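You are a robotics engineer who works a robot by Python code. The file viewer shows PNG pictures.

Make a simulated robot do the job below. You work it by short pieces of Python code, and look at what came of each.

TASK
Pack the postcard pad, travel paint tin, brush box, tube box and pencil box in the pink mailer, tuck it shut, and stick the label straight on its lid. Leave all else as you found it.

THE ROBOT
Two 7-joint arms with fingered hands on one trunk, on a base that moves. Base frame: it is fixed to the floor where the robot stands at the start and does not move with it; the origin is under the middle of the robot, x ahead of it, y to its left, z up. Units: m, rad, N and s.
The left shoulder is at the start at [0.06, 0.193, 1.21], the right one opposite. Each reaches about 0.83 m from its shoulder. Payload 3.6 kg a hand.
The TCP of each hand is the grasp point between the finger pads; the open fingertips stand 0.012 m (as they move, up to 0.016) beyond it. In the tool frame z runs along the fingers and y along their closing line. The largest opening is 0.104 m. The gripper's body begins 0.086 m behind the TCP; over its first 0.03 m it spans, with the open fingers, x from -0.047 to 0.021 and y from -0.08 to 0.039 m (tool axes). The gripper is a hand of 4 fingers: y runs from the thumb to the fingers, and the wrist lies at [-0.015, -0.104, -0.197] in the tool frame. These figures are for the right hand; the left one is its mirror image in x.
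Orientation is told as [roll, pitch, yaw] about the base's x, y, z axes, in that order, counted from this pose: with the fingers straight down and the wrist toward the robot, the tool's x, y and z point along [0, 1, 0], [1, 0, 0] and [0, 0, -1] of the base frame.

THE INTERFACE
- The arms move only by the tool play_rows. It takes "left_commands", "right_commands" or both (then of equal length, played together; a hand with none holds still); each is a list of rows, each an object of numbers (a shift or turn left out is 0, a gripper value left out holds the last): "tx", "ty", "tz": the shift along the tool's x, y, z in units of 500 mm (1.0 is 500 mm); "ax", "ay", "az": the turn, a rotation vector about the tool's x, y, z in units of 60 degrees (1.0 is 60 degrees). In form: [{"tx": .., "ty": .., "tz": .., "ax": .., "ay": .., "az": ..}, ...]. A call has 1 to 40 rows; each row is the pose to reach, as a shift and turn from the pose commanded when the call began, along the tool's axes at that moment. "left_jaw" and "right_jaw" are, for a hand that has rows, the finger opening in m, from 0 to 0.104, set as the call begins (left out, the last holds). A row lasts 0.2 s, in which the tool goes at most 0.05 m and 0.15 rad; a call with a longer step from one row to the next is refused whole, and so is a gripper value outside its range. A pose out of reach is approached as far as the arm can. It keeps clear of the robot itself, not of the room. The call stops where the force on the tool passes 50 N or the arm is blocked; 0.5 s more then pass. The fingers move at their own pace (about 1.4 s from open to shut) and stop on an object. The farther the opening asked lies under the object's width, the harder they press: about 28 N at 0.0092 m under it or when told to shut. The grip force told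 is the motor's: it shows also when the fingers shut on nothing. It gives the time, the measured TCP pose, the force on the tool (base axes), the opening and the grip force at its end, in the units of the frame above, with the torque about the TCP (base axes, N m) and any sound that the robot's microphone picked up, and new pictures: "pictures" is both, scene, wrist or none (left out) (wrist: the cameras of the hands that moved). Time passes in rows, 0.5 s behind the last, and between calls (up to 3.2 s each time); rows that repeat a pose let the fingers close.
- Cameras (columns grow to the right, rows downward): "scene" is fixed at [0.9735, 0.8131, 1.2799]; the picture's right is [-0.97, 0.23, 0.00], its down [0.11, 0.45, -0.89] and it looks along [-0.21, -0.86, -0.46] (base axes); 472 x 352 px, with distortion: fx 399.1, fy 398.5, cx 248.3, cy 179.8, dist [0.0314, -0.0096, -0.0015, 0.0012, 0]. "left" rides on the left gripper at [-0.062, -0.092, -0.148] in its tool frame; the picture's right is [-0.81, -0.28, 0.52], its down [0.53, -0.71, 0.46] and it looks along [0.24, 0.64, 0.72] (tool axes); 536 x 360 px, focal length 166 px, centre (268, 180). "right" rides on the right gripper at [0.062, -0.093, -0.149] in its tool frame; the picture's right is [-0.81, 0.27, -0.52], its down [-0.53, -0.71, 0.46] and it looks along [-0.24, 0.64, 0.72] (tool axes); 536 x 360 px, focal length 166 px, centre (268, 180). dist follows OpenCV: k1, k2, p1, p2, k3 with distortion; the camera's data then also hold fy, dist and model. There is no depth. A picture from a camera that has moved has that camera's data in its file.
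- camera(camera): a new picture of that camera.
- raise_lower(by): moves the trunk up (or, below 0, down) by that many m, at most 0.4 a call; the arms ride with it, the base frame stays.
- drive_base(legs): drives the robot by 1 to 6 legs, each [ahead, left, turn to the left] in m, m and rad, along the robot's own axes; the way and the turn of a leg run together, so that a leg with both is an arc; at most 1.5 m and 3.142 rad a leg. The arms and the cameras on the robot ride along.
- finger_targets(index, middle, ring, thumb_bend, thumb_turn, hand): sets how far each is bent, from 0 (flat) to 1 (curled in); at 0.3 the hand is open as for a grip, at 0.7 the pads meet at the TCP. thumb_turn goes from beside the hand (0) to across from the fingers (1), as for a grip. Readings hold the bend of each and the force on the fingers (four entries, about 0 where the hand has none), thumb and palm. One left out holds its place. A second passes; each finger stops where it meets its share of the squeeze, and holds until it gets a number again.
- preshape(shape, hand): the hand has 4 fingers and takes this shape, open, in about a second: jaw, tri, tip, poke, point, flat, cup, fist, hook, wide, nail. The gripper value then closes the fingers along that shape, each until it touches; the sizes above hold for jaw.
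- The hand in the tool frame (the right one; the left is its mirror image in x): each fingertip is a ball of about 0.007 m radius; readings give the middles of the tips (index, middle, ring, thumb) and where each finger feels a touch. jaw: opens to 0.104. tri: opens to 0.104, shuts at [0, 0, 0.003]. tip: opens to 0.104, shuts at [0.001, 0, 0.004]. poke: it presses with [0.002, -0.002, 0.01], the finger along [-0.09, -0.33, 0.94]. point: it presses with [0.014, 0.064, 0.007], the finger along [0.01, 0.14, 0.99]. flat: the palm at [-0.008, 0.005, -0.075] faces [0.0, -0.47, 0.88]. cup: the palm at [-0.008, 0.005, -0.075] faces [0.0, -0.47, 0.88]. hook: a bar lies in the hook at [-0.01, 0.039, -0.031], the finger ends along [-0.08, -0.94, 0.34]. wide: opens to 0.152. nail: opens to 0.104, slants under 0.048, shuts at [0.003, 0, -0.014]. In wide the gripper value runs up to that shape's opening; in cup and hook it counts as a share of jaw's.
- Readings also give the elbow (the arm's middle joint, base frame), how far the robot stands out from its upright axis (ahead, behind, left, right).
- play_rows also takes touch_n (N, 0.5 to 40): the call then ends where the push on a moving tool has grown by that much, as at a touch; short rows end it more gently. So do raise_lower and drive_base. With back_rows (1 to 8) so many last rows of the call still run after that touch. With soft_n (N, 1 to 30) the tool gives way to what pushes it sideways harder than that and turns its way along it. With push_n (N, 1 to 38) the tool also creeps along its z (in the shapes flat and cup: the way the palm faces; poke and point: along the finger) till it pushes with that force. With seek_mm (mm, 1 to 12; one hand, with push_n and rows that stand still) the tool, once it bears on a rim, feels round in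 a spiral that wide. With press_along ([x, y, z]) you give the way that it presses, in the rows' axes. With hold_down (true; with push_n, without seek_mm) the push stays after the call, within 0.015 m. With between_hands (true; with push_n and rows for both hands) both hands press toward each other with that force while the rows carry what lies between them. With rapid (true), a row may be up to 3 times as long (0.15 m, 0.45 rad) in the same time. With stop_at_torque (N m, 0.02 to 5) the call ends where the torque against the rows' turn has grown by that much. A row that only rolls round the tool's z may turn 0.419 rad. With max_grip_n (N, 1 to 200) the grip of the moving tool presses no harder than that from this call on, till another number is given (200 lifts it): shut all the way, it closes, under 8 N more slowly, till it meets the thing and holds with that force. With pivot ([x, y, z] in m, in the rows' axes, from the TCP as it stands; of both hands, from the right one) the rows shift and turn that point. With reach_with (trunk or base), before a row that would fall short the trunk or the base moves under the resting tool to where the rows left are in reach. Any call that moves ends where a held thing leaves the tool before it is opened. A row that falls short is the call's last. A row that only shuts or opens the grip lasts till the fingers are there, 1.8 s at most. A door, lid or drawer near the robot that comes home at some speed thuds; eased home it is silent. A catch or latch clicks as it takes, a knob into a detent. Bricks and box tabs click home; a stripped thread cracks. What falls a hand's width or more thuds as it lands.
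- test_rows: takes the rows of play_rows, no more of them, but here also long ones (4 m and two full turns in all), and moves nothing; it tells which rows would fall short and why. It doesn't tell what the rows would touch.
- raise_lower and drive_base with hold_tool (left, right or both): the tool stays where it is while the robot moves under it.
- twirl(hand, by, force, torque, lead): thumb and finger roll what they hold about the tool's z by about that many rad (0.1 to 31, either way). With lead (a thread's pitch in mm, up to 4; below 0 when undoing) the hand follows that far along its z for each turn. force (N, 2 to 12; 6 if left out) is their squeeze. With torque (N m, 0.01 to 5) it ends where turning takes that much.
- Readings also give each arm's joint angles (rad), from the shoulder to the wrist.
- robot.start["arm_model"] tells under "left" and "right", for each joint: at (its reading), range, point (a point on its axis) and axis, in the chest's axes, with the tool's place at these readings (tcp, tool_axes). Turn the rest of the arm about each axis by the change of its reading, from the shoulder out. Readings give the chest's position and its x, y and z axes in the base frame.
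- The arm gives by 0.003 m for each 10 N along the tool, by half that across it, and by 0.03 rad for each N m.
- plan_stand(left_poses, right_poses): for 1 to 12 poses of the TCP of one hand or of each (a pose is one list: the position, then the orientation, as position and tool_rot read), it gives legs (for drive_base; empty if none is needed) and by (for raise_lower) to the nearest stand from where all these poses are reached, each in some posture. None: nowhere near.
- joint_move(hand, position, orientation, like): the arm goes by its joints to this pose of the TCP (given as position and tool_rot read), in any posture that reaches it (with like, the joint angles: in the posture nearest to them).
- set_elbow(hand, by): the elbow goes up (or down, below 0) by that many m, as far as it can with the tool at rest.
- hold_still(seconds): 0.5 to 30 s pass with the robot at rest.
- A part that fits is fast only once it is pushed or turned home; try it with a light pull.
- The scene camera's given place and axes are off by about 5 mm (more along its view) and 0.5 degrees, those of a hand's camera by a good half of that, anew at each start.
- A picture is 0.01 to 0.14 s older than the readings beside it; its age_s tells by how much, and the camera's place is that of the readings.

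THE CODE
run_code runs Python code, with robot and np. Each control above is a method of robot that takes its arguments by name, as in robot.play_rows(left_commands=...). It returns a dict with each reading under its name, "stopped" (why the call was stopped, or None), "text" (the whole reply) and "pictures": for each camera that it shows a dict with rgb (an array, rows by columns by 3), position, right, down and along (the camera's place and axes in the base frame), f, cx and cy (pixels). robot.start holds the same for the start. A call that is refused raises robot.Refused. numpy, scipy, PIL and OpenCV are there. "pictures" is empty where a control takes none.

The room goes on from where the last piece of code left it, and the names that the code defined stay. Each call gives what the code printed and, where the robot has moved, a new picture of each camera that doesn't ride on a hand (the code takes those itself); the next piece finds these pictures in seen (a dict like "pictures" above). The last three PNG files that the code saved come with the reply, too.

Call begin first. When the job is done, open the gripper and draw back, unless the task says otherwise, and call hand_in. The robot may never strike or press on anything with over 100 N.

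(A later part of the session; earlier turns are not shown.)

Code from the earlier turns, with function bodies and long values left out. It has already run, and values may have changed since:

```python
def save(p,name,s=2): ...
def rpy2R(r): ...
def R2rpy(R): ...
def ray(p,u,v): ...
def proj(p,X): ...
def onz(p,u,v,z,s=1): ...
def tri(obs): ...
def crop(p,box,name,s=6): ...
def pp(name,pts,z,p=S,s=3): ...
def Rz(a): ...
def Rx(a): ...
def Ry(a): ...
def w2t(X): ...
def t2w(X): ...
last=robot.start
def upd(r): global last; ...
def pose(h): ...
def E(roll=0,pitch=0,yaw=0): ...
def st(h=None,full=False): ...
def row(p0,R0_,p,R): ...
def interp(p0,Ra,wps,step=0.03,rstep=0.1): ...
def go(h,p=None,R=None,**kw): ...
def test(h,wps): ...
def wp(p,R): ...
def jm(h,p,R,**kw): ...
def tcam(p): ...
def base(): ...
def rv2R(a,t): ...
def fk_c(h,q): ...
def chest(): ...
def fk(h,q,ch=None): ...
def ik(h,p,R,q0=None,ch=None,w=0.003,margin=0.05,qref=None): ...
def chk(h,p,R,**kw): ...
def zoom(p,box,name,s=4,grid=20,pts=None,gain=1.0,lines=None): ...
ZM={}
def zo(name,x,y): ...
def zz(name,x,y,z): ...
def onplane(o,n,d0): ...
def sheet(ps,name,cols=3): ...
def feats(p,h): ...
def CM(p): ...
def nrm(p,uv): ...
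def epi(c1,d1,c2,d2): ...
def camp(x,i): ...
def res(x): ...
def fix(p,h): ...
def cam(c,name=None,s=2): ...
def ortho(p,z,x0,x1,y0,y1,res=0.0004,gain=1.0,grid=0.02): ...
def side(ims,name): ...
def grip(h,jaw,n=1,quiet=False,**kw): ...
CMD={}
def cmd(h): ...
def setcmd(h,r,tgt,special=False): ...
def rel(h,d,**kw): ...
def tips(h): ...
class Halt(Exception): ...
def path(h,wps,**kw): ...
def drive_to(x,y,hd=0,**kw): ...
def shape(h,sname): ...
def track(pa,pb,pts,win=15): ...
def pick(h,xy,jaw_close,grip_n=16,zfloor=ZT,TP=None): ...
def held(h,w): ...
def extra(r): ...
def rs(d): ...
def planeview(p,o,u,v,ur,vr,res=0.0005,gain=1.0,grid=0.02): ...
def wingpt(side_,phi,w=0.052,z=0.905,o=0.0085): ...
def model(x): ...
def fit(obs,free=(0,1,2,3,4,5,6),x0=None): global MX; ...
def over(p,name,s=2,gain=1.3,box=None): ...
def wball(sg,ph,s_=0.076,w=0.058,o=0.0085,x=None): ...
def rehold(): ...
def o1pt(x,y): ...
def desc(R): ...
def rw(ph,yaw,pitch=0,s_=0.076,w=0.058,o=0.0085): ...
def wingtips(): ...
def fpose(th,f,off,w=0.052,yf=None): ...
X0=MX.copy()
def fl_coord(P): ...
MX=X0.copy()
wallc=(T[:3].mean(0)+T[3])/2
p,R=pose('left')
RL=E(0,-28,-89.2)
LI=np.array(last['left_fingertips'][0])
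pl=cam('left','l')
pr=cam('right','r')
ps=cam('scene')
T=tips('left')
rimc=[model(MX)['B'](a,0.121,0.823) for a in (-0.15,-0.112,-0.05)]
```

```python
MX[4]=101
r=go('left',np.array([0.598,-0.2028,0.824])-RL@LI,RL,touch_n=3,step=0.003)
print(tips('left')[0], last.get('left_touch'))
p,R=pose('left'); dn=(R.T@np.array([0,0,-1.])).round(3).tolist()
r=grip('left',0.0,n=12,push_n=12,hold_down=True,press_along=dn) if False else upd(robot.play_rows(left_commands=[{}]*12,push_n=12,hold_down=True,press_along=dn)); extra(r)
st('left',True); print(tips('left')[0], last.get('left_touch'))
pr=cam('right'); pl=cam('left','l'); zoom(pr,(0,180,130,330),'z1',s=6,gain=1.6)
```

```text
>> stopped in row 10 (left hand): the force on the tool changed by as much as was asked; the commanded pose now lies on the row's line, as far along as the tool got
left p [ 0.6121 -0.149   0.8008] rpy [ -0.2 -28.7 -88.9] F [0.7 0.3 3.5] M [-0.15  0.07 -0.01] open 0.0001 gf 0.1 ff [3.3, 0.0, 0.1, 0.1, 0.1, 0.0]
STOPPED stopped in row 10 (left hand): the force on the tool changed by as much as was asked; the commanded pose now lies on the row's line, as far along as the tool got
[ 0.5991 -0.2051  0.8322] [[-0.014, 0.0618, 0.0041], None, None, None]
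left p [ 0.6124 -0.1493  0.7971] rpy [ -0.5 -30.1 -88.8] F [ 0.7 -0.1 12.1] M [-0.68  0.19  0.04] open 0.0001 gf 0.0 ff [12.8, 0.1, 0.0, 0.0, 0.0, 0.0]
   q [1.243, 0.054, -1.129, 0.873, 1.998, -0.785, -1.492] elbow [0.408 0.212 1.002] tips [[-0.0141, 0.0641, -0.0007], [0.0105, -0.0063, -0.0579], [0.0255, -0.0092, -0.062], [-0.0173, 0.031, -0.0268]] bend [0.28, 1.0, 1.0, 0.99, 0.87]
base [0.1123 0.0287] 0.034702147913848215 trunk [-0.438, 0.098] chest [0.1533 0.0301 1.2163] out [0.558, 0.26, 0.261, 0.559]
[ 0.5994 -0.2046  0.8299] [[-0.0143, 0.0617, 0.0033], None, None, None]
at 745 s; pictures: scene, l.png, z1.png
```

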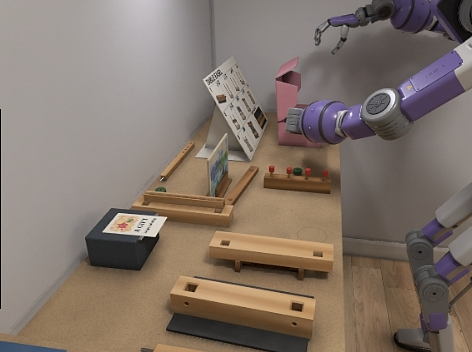

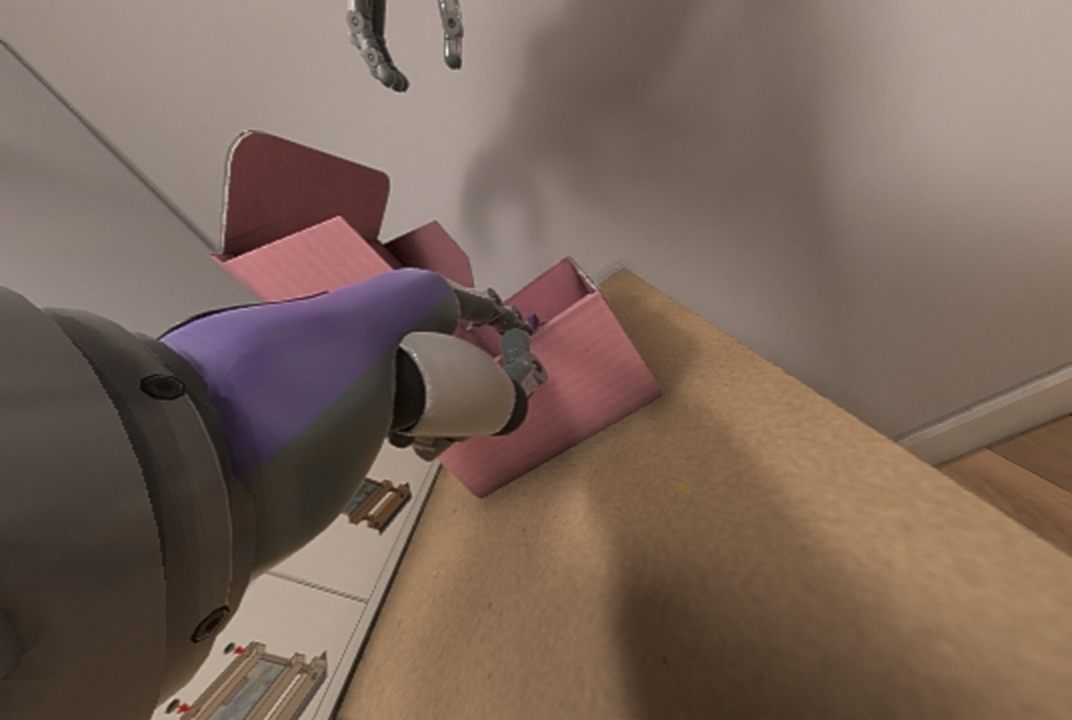

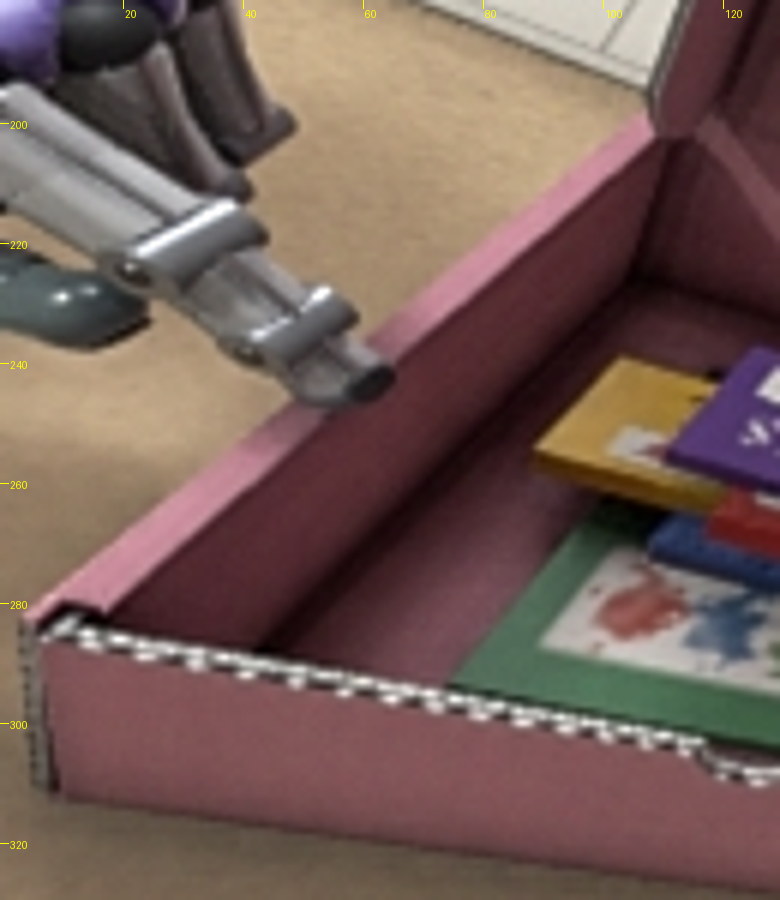

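```python
from scipy.optimize import brentq
fit([('FLtop',pl,600,292,2),('FLbot',pl,662,395,2),('BLbot',pl,481,498,2),('FRtop',pl,569,256,2),('lidL',pl,212,256,2),('tipL',pl,338,215,2),('tipR',pl,436,221,2),('flL',pl,237,137,2),('flR',pl,388,176,2),
     ('FLtop',pr,7,565,2),('FLbot',pr,15,627,2),('FRtop',pr,420,638,2),('FRbot',pr,381,672,2)],free=(0,1,2,3,6))
YC=0.052   # offset of the hand from the mailer's middle
def mm(th,f=None):
    x=MX.copy(); x[3]=th
    if f is not None: x[6]=f
    return model(x)
def lidpose(th,s_,pitch,fy,o=0.0085):
    R=E(0,pitch,MX[2]); return mm(th)['Ld'](s_,YC,-o)-R@np.array([0,fy,0.0035]),R
q=None
for a in [(97,0.135,-5,0.059,0.018),(80,0.135,-3,0.059),(60,0.135,0,0.059),(42,0.135,0,0.059)]:
    q=chk('right',*lidpose(*a),q0=q)
p,R=lidpose(97,0.135,-5,0.059,0.018)
path('right',[([0.60,-0.30,1.07],E(0,-18,0)),([p[0]+0.008,p[1],1.052],E(0,-12,MX[2]))],jaw=0.104)
go('right',p,R,touch_n=2.5)
pl=cam('left','l'); pr=cam('right','r')
```

```text
MX [0.7114, -0.321, 2.2727, 97.1637, 101.0, 101.9972, 65.05] res {'FLtop': 1.2, 'FLbot': 1.3, 'BLbot': 1.0, 'FRtop': 0.2, 'lidL': 2.0, 'tipL': 3.3, 'tipR': 0.6, 'flL': 0.3, 'flR': 2.9, 'FRbot': 0.7}
right [ 0.685 -0.27   0.954] [ 0. -5.  2.] q [-0.85  2.04  0.97  1.8   0.98 -0.69  1.01] err 0.000 0.000 elbow [ 0.331 -0.43   1.24 ]
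right [ 0.635 -0.272  0.958] [ 0. -3.  2.] q [-0.79  1.91  0.96  1.98  0.96 -0.78  1.  ] err 0.000 0.000 elbow [ 0.294 -0.449  1.236]
right [ 0.59  -0.274  0.948] [0. 0. 2.] q [-0.77  1.81  0.94  2.11  0.95 -0.85  0.99] err 0.000 0.000 elbow [ 0.265 -0.461  1.227]
right [ 0.556 -0.275  0.924] [0. 0. 2.] q [-0.82  1.72  0.9   2.21  0.82 -0.85  1.05] err 0.000 0.000 elbow [ 0.24  -0.468  1.213]
right p [ 0.6933 -0.2689  1.0527] rpy [  0.1 -11.9   2.1] F [-0.4  0.7  0.2] M [0.02 0.01 0.02] open 0.0964 gf 0.0 ff [0.0, 0.1, 0.0, 0.0, 0.1, 0.0]
right p [ 0.686  -0.2678  0.9514] rpy [ 0.1 -5.2  2. ] F [0.4 0.3 0. ] M [ 0.    0.   -0.02] open 0.0963 gf 0.2 ff [0.5, 0.0, 0.1, 0.0, 0.0, 0.0]
at 753 s; pictures: scene, l.png, r.png
```

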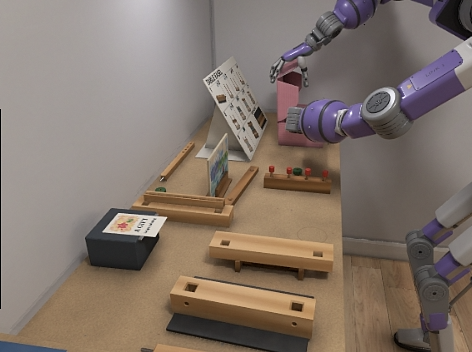

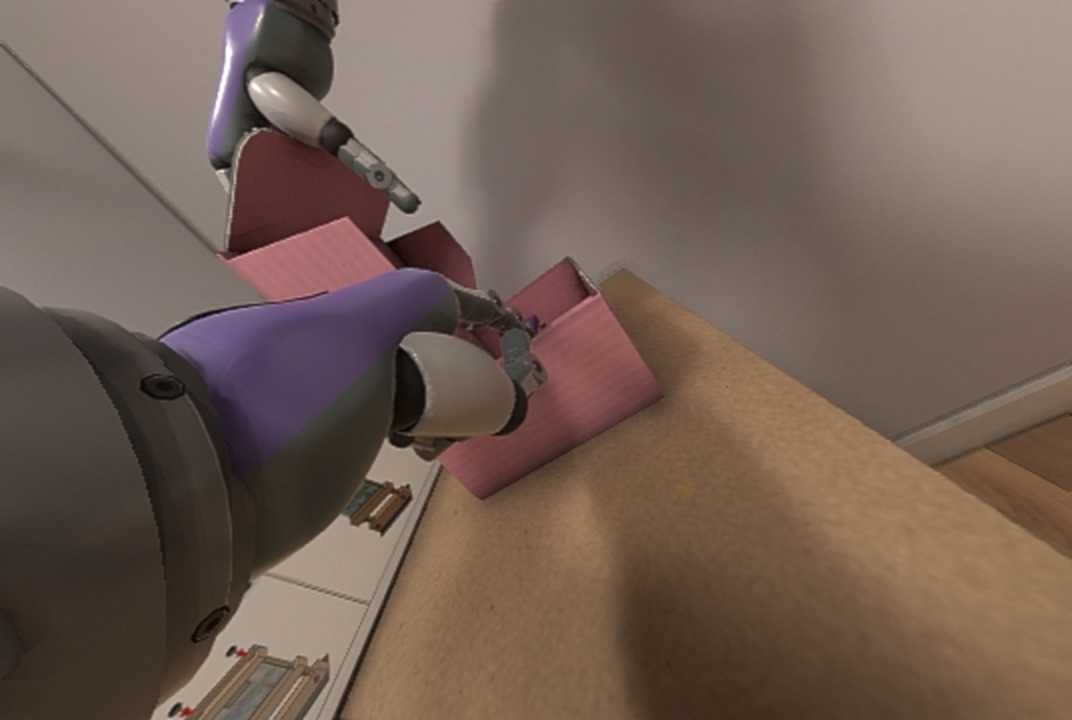

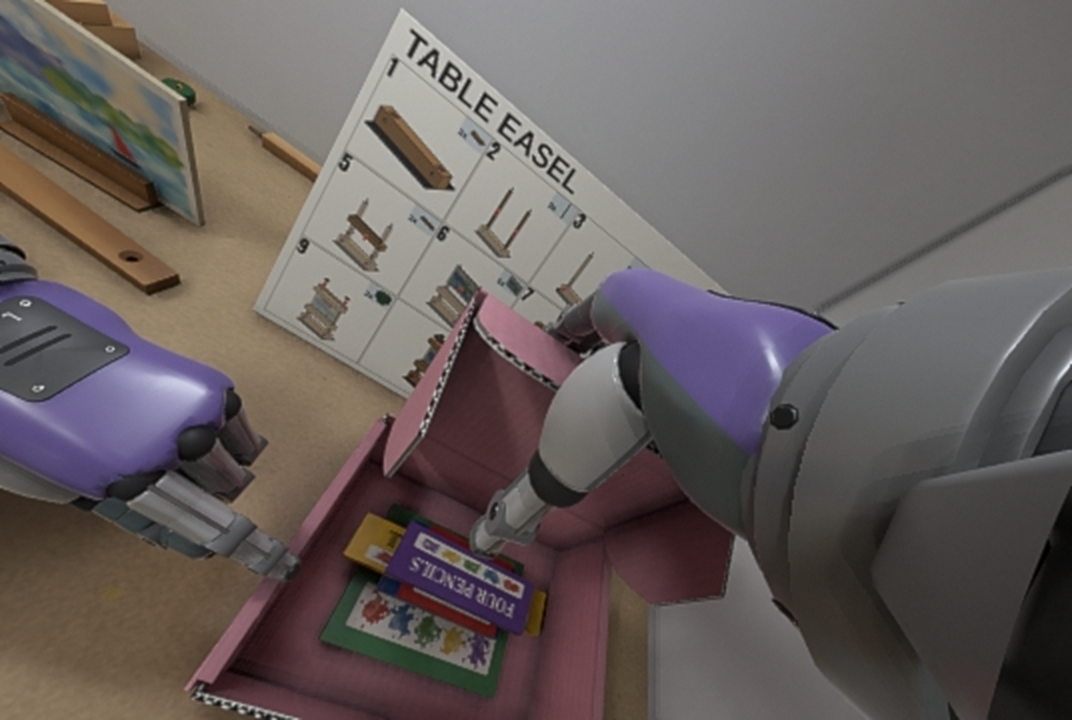

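```python
path('right',[lidpose(th,0.135,pt,0.056) for th,pt in ((90,-5),(80,-5),(70,-4),(62,-3))],step=0.008)
print(last['stands out'],last['right_elbow'])
pl=cam('left','l0')
path('right',[lidpose(th,0.135,pt,0.056) for th,pt in ((54,-2),(48,-1),(43,0))],step=0.006)
st('left'); print(last['stands out'])
pl=cam('left','l'); pr=cam('right','r')
```

```text
right p [ 0.5975 -0.2745  0.9485] rpy [ 0.  -3.2  2.5] F [ 1.5  0.7 -0.1] M [-0.02 -0.04  0.01] open 0.0954 gf 0.0 ff [1.1, 1.1, 0.0, 0.0, 0.1, 0.0]
[0.563, 0.26, 0.26, 0.561] [0.059, -0.5287, 1.2482]
right p [ 0.5624 -0.2759  0.9261] rpy [-0.2 -0.3  2.3] F [ 1.8 -0.1  2.1] M [-0.   -0.07  0.  ] open 0.0943 gf 0.2 ff [1.9, 0.0, 0.0, 0.1, 0.1, 0.0]
left p [ 0.612  -0.1499  0.7989] rpy [ -0.3 -30.2 -88.9] F [-1.3 -0.5 11.7] M [-0.63  0.13 -0.02] open 0.0961 gf 0.1 ff [12.3, 0.0, 0.0, 0.0, 0.0, 0.0]
[0.558, 0.26, 0.261, 0.566]
at 759 s; pictures: scene, l0.png, l.png, r.png
```

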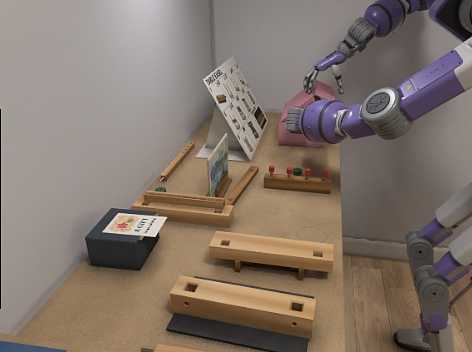

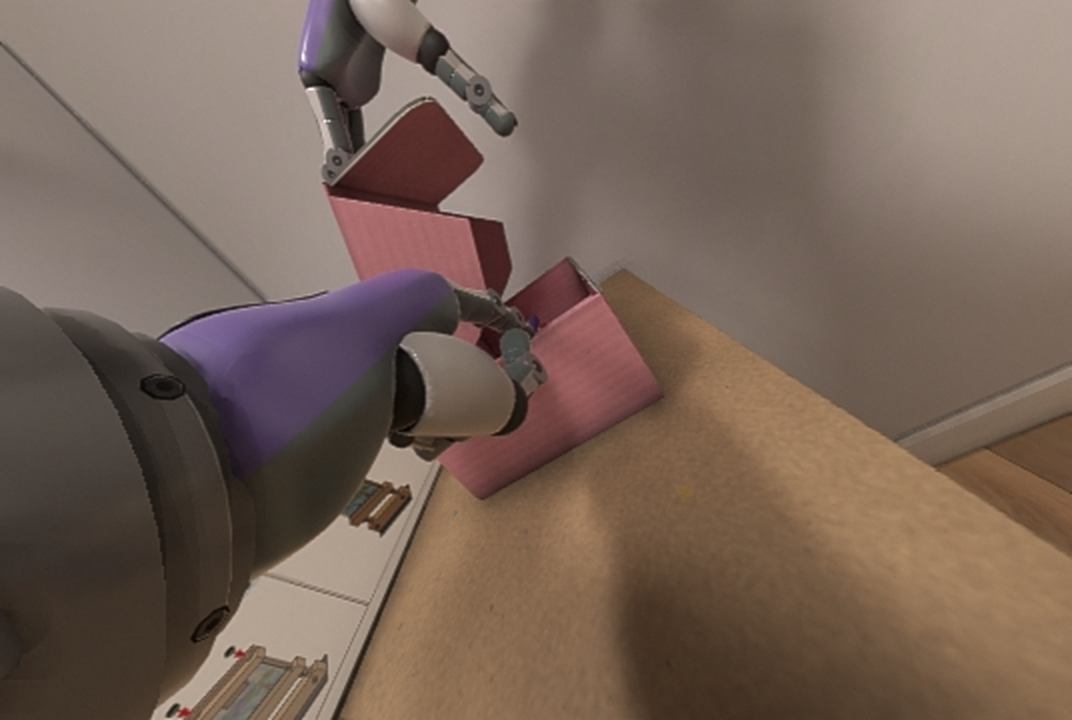

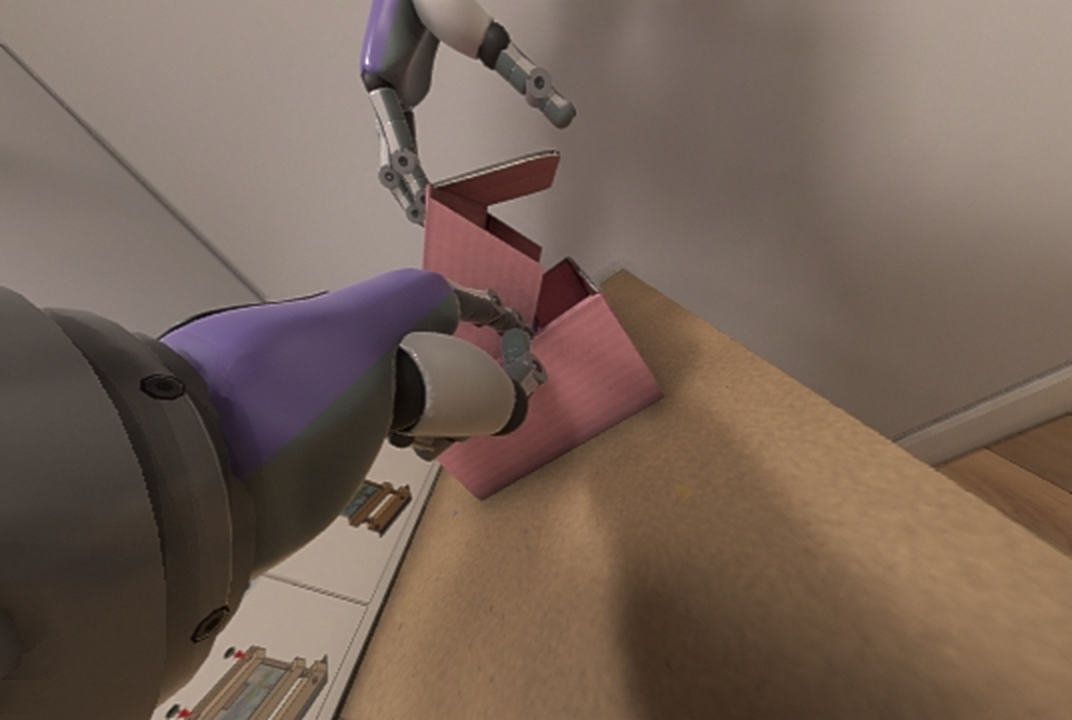

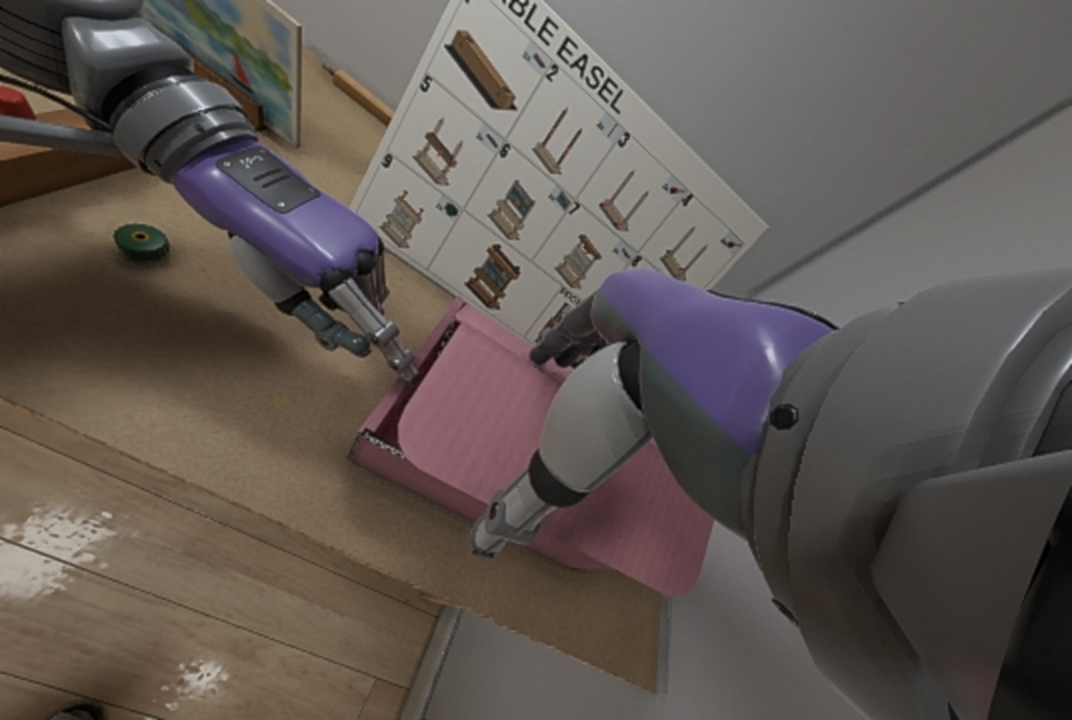

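```python
fit([('lidL',pl,428,184,2),('tipL',pl,543,263,2),('tipR',pl,541,248,2),('flL',pl,551,152,2),('flR',pl,551,185,2),('lidL',pr,456,314,2),('flL',pr,401,442,2),('flR',pr,688,592,2)],free=(3,6),x0=list(MX[:3])+[43,101,102,65])
def lid_coord(P):
    m=model(MX); d=np.atleast_2d(P)-m['Ld'](0,0); return np.c_[d@m['ey'],d@m['es'],d@m['en']].round(4)
print(lid_coord(tips('right'))); print(last['right_fingertips'],last['right_touch'])
def cg(th,f,w,dist=0.064,o=0.008):
    m=mm(th,f); tb=m['Fp'](YC,w,-o)
    s_=brentq(lambda s: np.linalg.norm(m['Ld'](s,YC,-o)-tb)-dist,0.05,0.165)
    fb=m['Ld'](s_,YC,-o); d=m['Rb'].T@(fb-tb); pt=-np.degrees(np.arctan2(d[2],d[0])); R=E(0,pt,MX[2])
    return (tb+fb)/2-R@np.array([0,0,0.0033]),R,s_,pt
for a in [(38,62,0.042),(35,66,0.042),(34,80,0.044),(33,95,0.046),(32,107,0.047),(27,107,0.047),(22,104,0.043)]:
    p,R,s_,pt=cg(*a); m=mm(a[0],a[1]); t=m['Rb'].T@(m['Fp'](0,0.077)-m['B'](0,0,0)); print(a,p.round(4),round(s_,4),round(pt,1),'tip',t.round(4))
```

```text
MX [0.7114, -0.321, 2.2727, 42.587, 101.0, 102.0, 63.6241] res {'lidL': 0.8, 'tipL': 4.5, 'tipR': 1.6, 'flL': 2.6, 'flR': 2.7}
[[ 0.0568  0.1378 -0.0078]
 [ 0.0398  0.1319 -0.0127]
 [ 0.0225  0.1331 -0.017 ]
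 [ 0.0504  0.2203  0.0655]]
[[0.0058, 0.051, 0.0039], [-0.0112, 0.0586, 0.0044], [-0.0285, 0.0606, 0.0005], [-0.0005, -0.0594, 0.0014]] [[0.0061, 0.0473, 0.0099], None, None, None]
(38, 62, 0.042) [ 0.578  -0.2743  0.9134] 0.1324 -2.2 tip [-0.1921 -0.      0.8873]
(35, 66, 0.042) [ 0.5741 -0.2745  0.9047] 0.1316 -7.4 tip [-0.1926 -0.      0.8725]
(34, 80, 0.044) [ 0.5747 -0.2744  0.8965] 0.13 -17.3 tip [-0.1816  0.      0.8545]
(33, 95, 0.046) [ 0.5787 -0.2743  0.8875] 0.1249 -25.4 tip [-0.1657  0.      0.8397]
(32, 107, 0.047) [ 0.5853 -0.274   0.8799] 0.1162 -27.7 tip [-0.151 -0.     0.831]
(27, 107, 0.047) [ 0.5809 -0.2742  0.8688] 0.1162 -32.7 tip [-0.151  -0.      0.8178]
(22, 104, 0.043) [ 0.5778 -0.2743  0.8596] 0.1141 -31.8 tip [-0.154   0.      0.8051]
at 759 s; pictures: none, as the robot has not moved
```

```python
go('right',*cg(38,62,0.042)[:2],jaw=0.05,step=0.005,hold=3)
print(last['right_fingertips'])
pl=cam('left','l0')
path('right',[cg(*a)[:2] for a in [(36,70,0.043),(35,80,0.044),(34,90,0.045),(34,97,0.046)]],step=0.004,rstep=0.04)
print(last['right_fingertips']); st('left')
pl=cam('left'); zoom(pl,(190,50,370,220),'l',s=6,gain=1.1); pr=cam('right','r')
```

```text
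right p [ 0.5779 -0.2748  0.9132] rpy [ 0.  -2.1  2.3] F [-1.4  0.   1.7] M [ 0.   -0.05 -0.01] open 0.0728 gf 4.9 ff [0.9, 0.5, 0.0, 0.0, 1.4, 0.0]
[[0.0054, 0.0445, 0.0066], [-0.0106, 0.0431, 0.0039], [-0.0277, 0.0427, 0.0001], [0.0003, -0.0347, 0.0039]]
right p [ 0.5809 -0.2747  0.8918] rpy [ -0.3 -24.7   2.6] F [-3.7  0.1  4.3] M [ 0.   -0.01  0.02] open 0.0544 gf 4.8 ff [0.0, 2.4, 0.2, 0.1, 3.7, 0.0]
[[0.0062, 0.0399, 0.0046], [-0.011, 0.0359, 0.0043], [-0.0268, 0.0351, -0.0006], [-0.0004, -0.0278, 0.0036]]
left p [ 0.6122 -0.151   0.7983] rpy [ -0.4 -30.  -89. ] F [ 0.7 -0.2 11.1] M [-0.62  0.19  0.04] open 0.096 gf 0.0 ff [11.5, 0.0, 0.1, 0.0, 0.1, 0.1]
at 766 s; pictures: scene, l0.png, l.png, r.png
```

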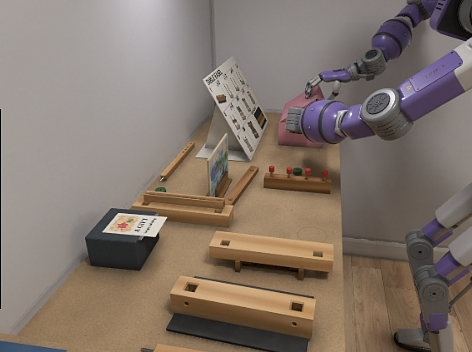

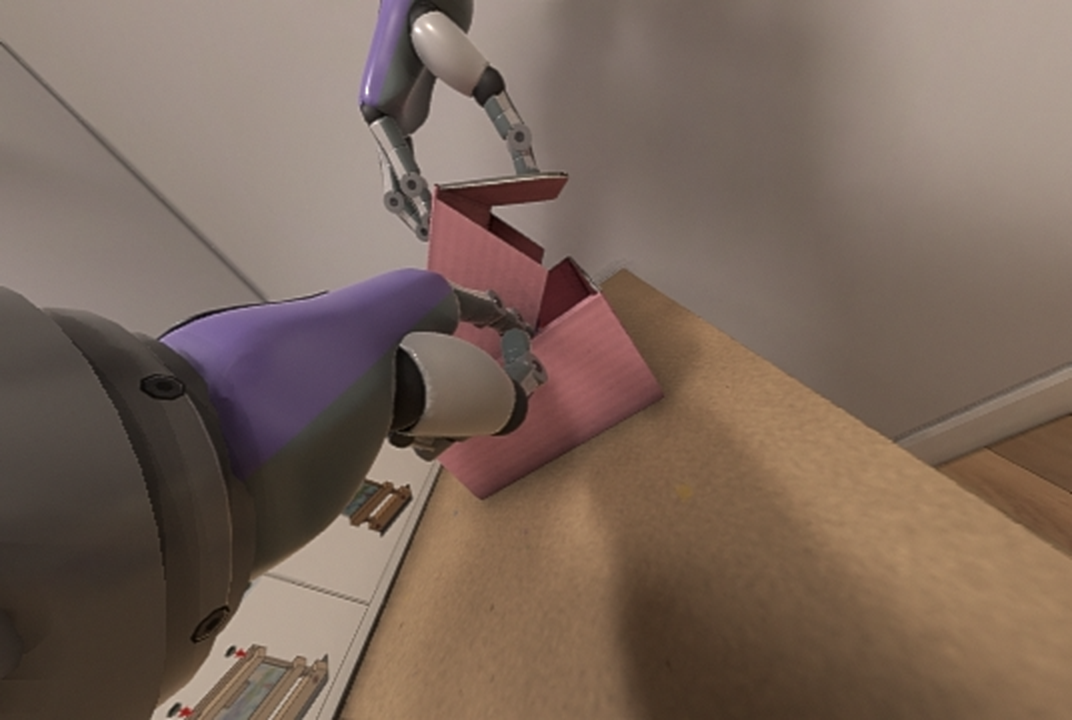

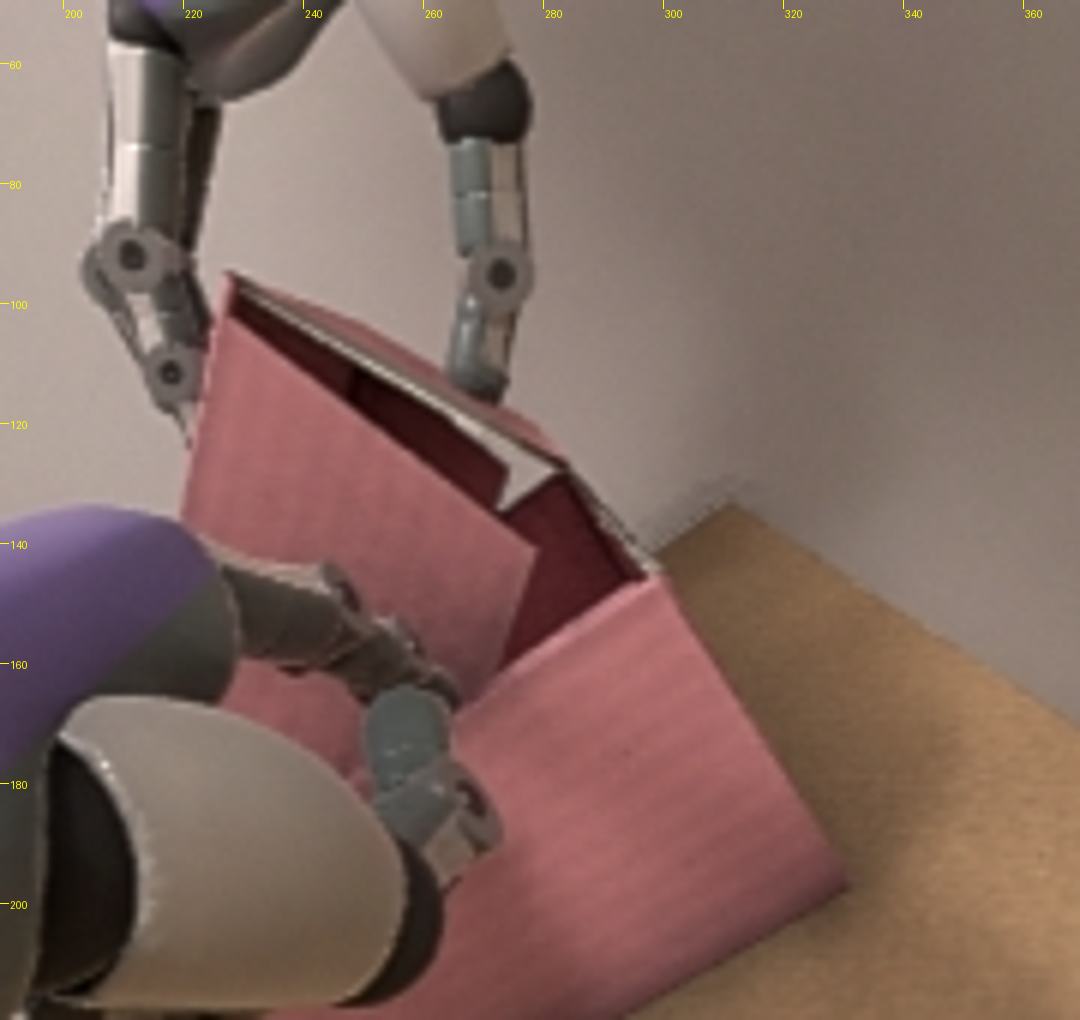

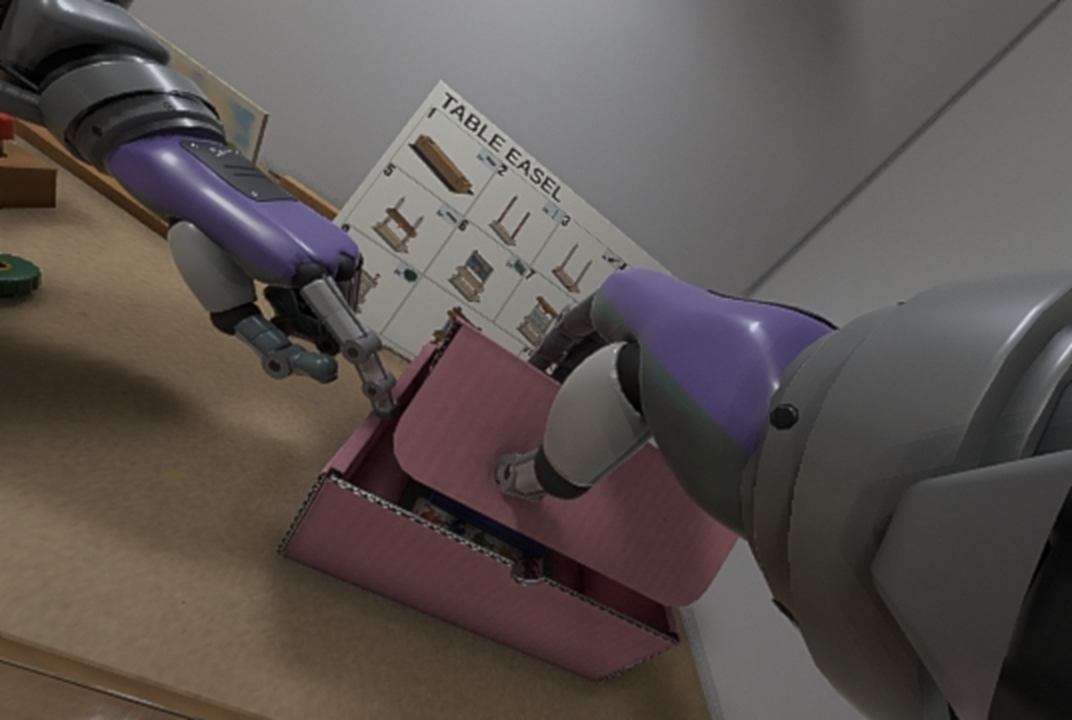

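```python
def Z(name,key,x,y):
    p,box,s=ZM[name]; return (key,p,box[0]*s+x,box[1]*s+y,s)
def tipinfo():
    m=model(MX); t=m['Rb'].T@(m['Fp'](0,0.077)-m['B'](0,0,0)); print('flap tip rel hinge',t.round(4),'(wall inner -0.156, rim 0.823)')
    print('fingers on lid',lid_coord(tips('right'))[:3].tolist(),'thumb on flap',fl_coord(tips('right'))[3])
fit([Z('l','lidL',228,274),Z('l','tipL',537,548),Z('l','FLtop',660,580),Z('l','FLbot',850,885),Z('l','FRtop',565,465),('lidL',pr,457,315,2),('flL',pr,399,462,2),('flR',pr,693,602,2),('FLtop',pr,324,473,2),('FRtop',pr,679,643,2)],free=(0,1,2,3,6),x0=list(MX[:3])+[36,101,102,100])
tipinfo()
zoom(pl,(190,50,370,220),'l',s=6,gain=1.1,lines=model(MX)['lines']); over(pr,'r')
```

```text
MX [0.7107, -0.3235, 2.1843, 37.7184, 101.0, 102.0, 101.9452] res {'lidL': 0.5, 'tipL': 2.2, 'FLtop': 2.0, 'FLbot': 1.5, 'FRtop': 2.0, 'flL': 6.3, 'flR': 0.2}
flap tip rel hinge [-0.1557 -0.      0.8487] (wall inner -0.156, rim 0.823)
fingers on lid [[0.0601, 0.1203, -0.009], [0.0428, 0.1224, -0.0057], [0.027, 0.1271, -0.0074]] thumb on flap [ 0.0531  0.0498 -0.0086]
at 766 s; pictures: l.png, r.png
```

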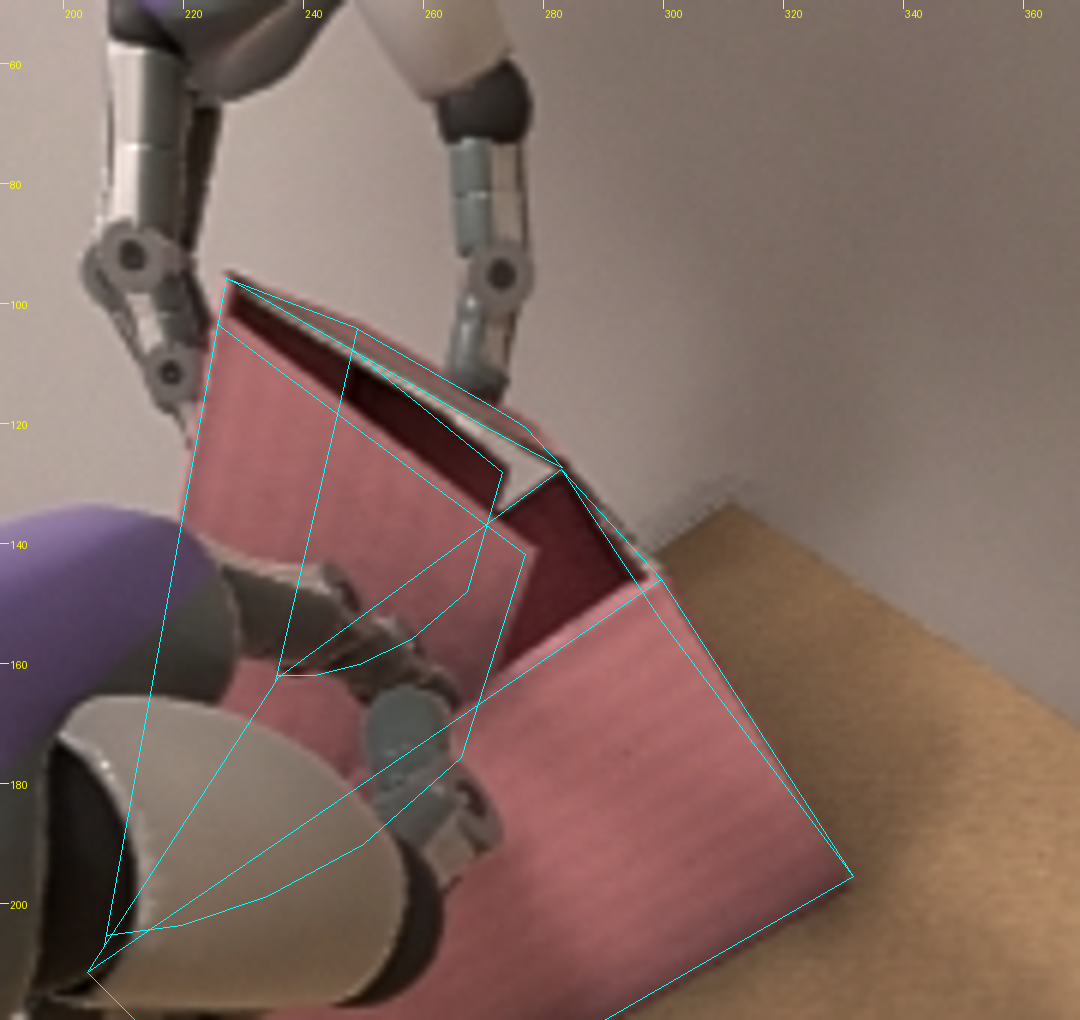

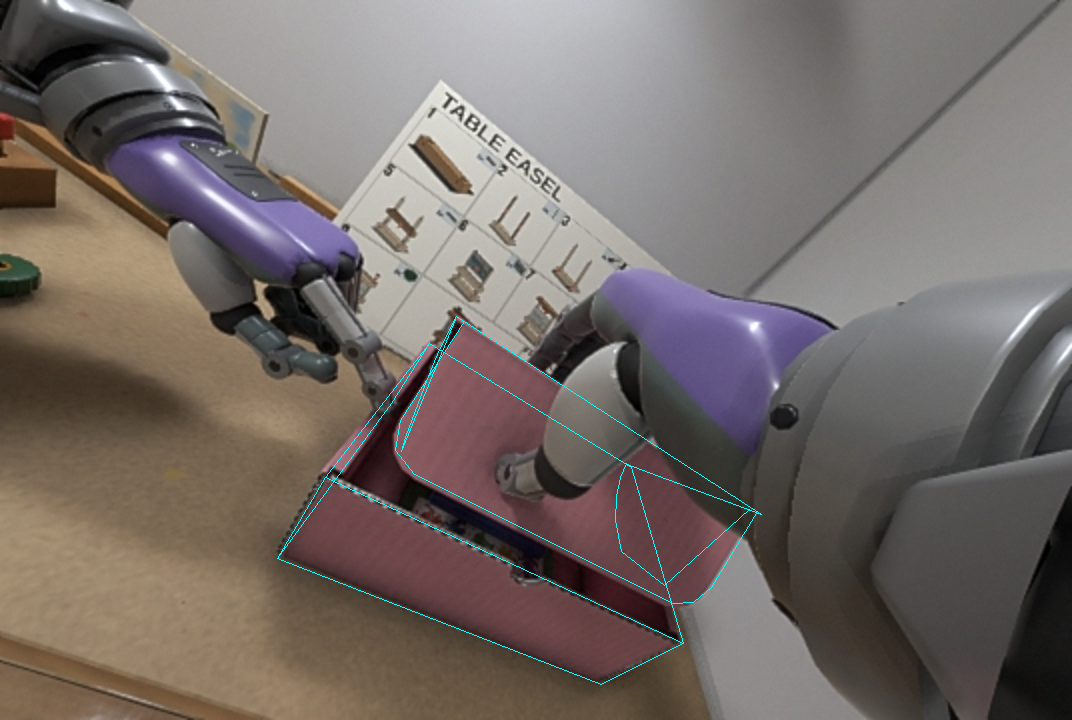

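```python
def cg2(th,f,w=0.0498):
    FT=np.array(last['right_fingertips']); tbt=FT[3]; fbt=FT[1].copy(); fbt[0]=tbt[0]
    dist=np.linalg.norm(fbt-tbt); m=mm(th,f); yc=0.0531
    tb=m['Fp'](yc,w,-0.0086)
    s_=brentq(lambda s: np.linalg.norm(m['Ld'](s,yc,-0.0057)-tb)-dist,0.05,0.165)
    fb=m['Ld'](s_,yc,-0.0057); d=m['Rb'].T@(fb-tb); dt=fbt-tbt
    pt=-np.degrees(np.arctan2(d[2],d[0]))-np.degrees(np.arctan2(dt[2],dt[1])); R=E(0,pt,MX[2])
    return tb-R@tbt,R
p0,R0_=cg2(MX[3],MX[6]); print(p0,desc(R0_),pose('right')[0],cmd('right')[0])
OFF=cmd('right')[0]-p0; print(OFF)
def cg3(*a):
    p,R=cg2(*a); return p+OFF,R
path('right',[cg3(35,105),cg3(32,107.5)],step=0.003,rstep=0.03)
st('left')
pl=cam('left'); zoom(pl,(220,70,330,180),'l',s=9,gain=1.2); pr=cam('right'); zoom(pr,(130,140,370,350),'r',s=4,gain=1.6)
```

```text
[ 0.5809 -0.2749  0.8919] [  0.  -24.8   2.2] [ 0.5809 -0.2747  0.8918] [ 0.5811 -0.2742  0.8889]
[ 0.0003  0.0007 -0.003 ]
right p [ 0.5799 -0.2738  0.8745] rpy [  0.1 -29.9   2.4] F [-3.7 -0.5  2.2] M [-0.04  0.02  0.03] open 0.0518 gf 5.3 ff [0.0, 2.1, 0.3, 0.0, 3.7, 0.0]
left p [ 0.6137 -0.1507  0.7982] rpy [ -0.5 -30.  -88.9] F [ 1.2 -0.8 11.5] M [-0.63  0.13  0.05] open 0.096 gf 0.0 ff [11.6, 0.0, 0.1, 0.0, 0.0, 0.0]
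at 769 s; pictures: scene, l.png, r.png
```

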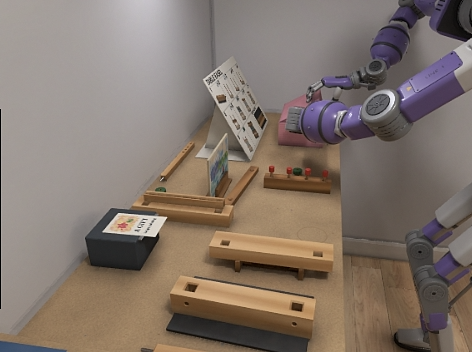

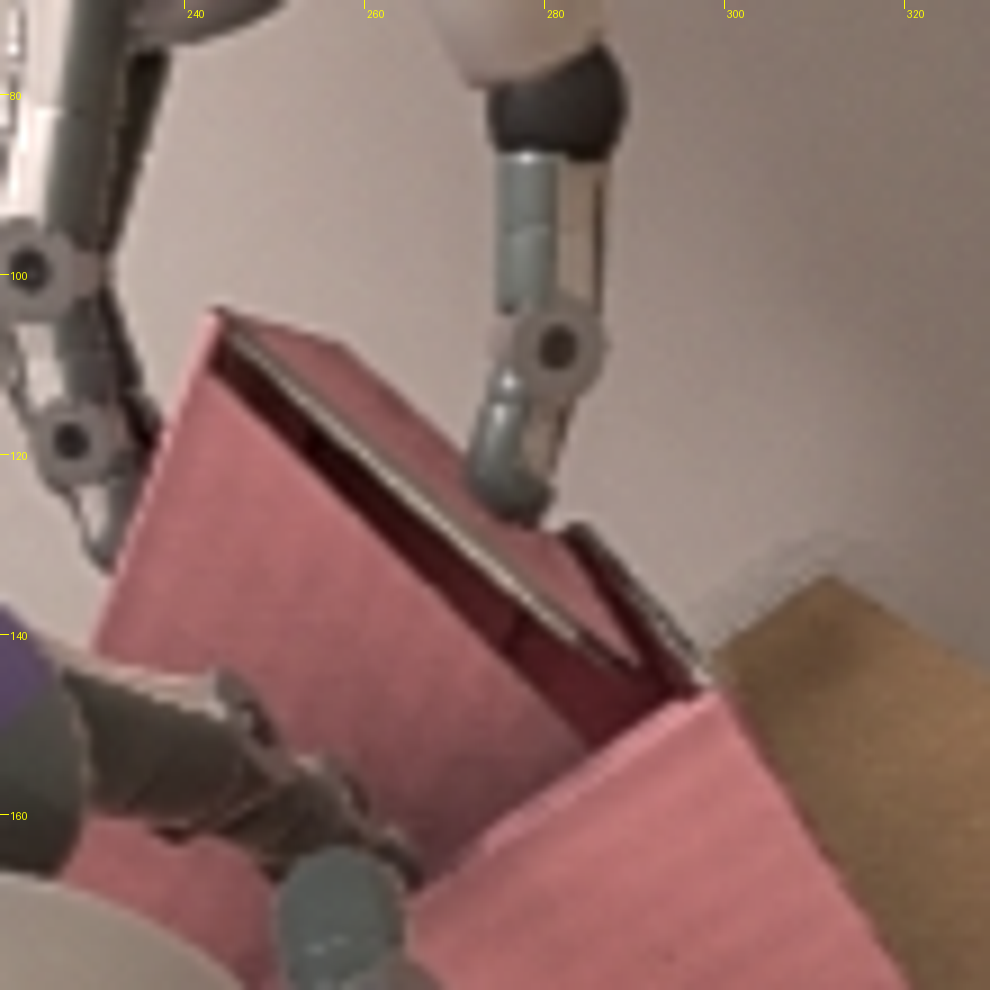

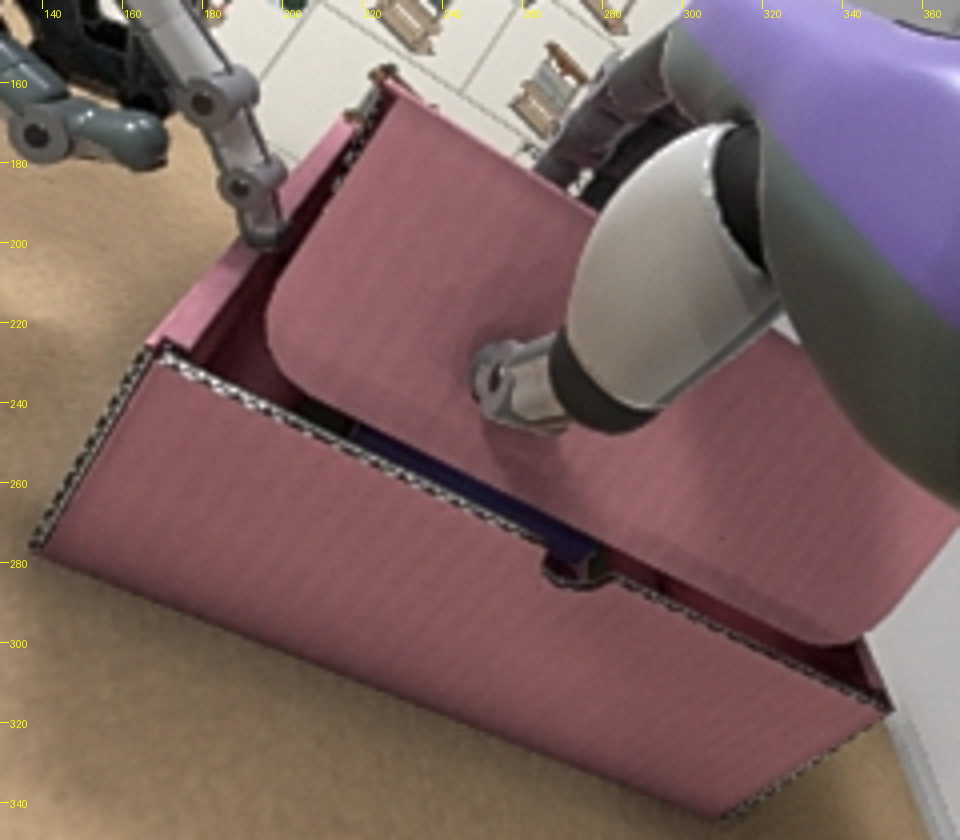

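```python
path('right',[cg3(28.5,107),cg3(25,105.5)],step=0.003,rstep=0.03,touch_n=5)
st('left'); print(tips('right').round(4))
pl=cam('left'); zoom(pl,(220,70,330,180),'l',s=9,gain=1.2); pr=cam('right'); zoom(pr,(130,140,370,350),'r',s=4,gain=1.6)
```

```text
right p [ 0.5688 -0.275   0.8595] rpy [ -0.1 -39.9   2.4] F [-2.7  0.8  3.3] M [-0.03  0.05  0.02] open 0.0494 gf 3.7 ff [0.0, 1.8, 0.6, 0.0, 3.0, 0.1]
left p [ 0.6138 -0.1506  0.798 ] rpy [ -0.3 -30.  -88.9] F [ 1.4 -0.  11.6] M [-0.67  0.2   0.04] open 0.096 gf 0.0 ff [12.1, 0.0, 0.0, 0.0, 0.0, 0.1]
[[ 0.6002 -0.2677  0.8802]
 [ 0.5988 -0.2847  0.8791]
 [ 0.5958 -0.3012  0.8806]
 [ 0.5507 -0.2755  0.8411]]
at 771 s; pictures: scene, l.png, r.png
```

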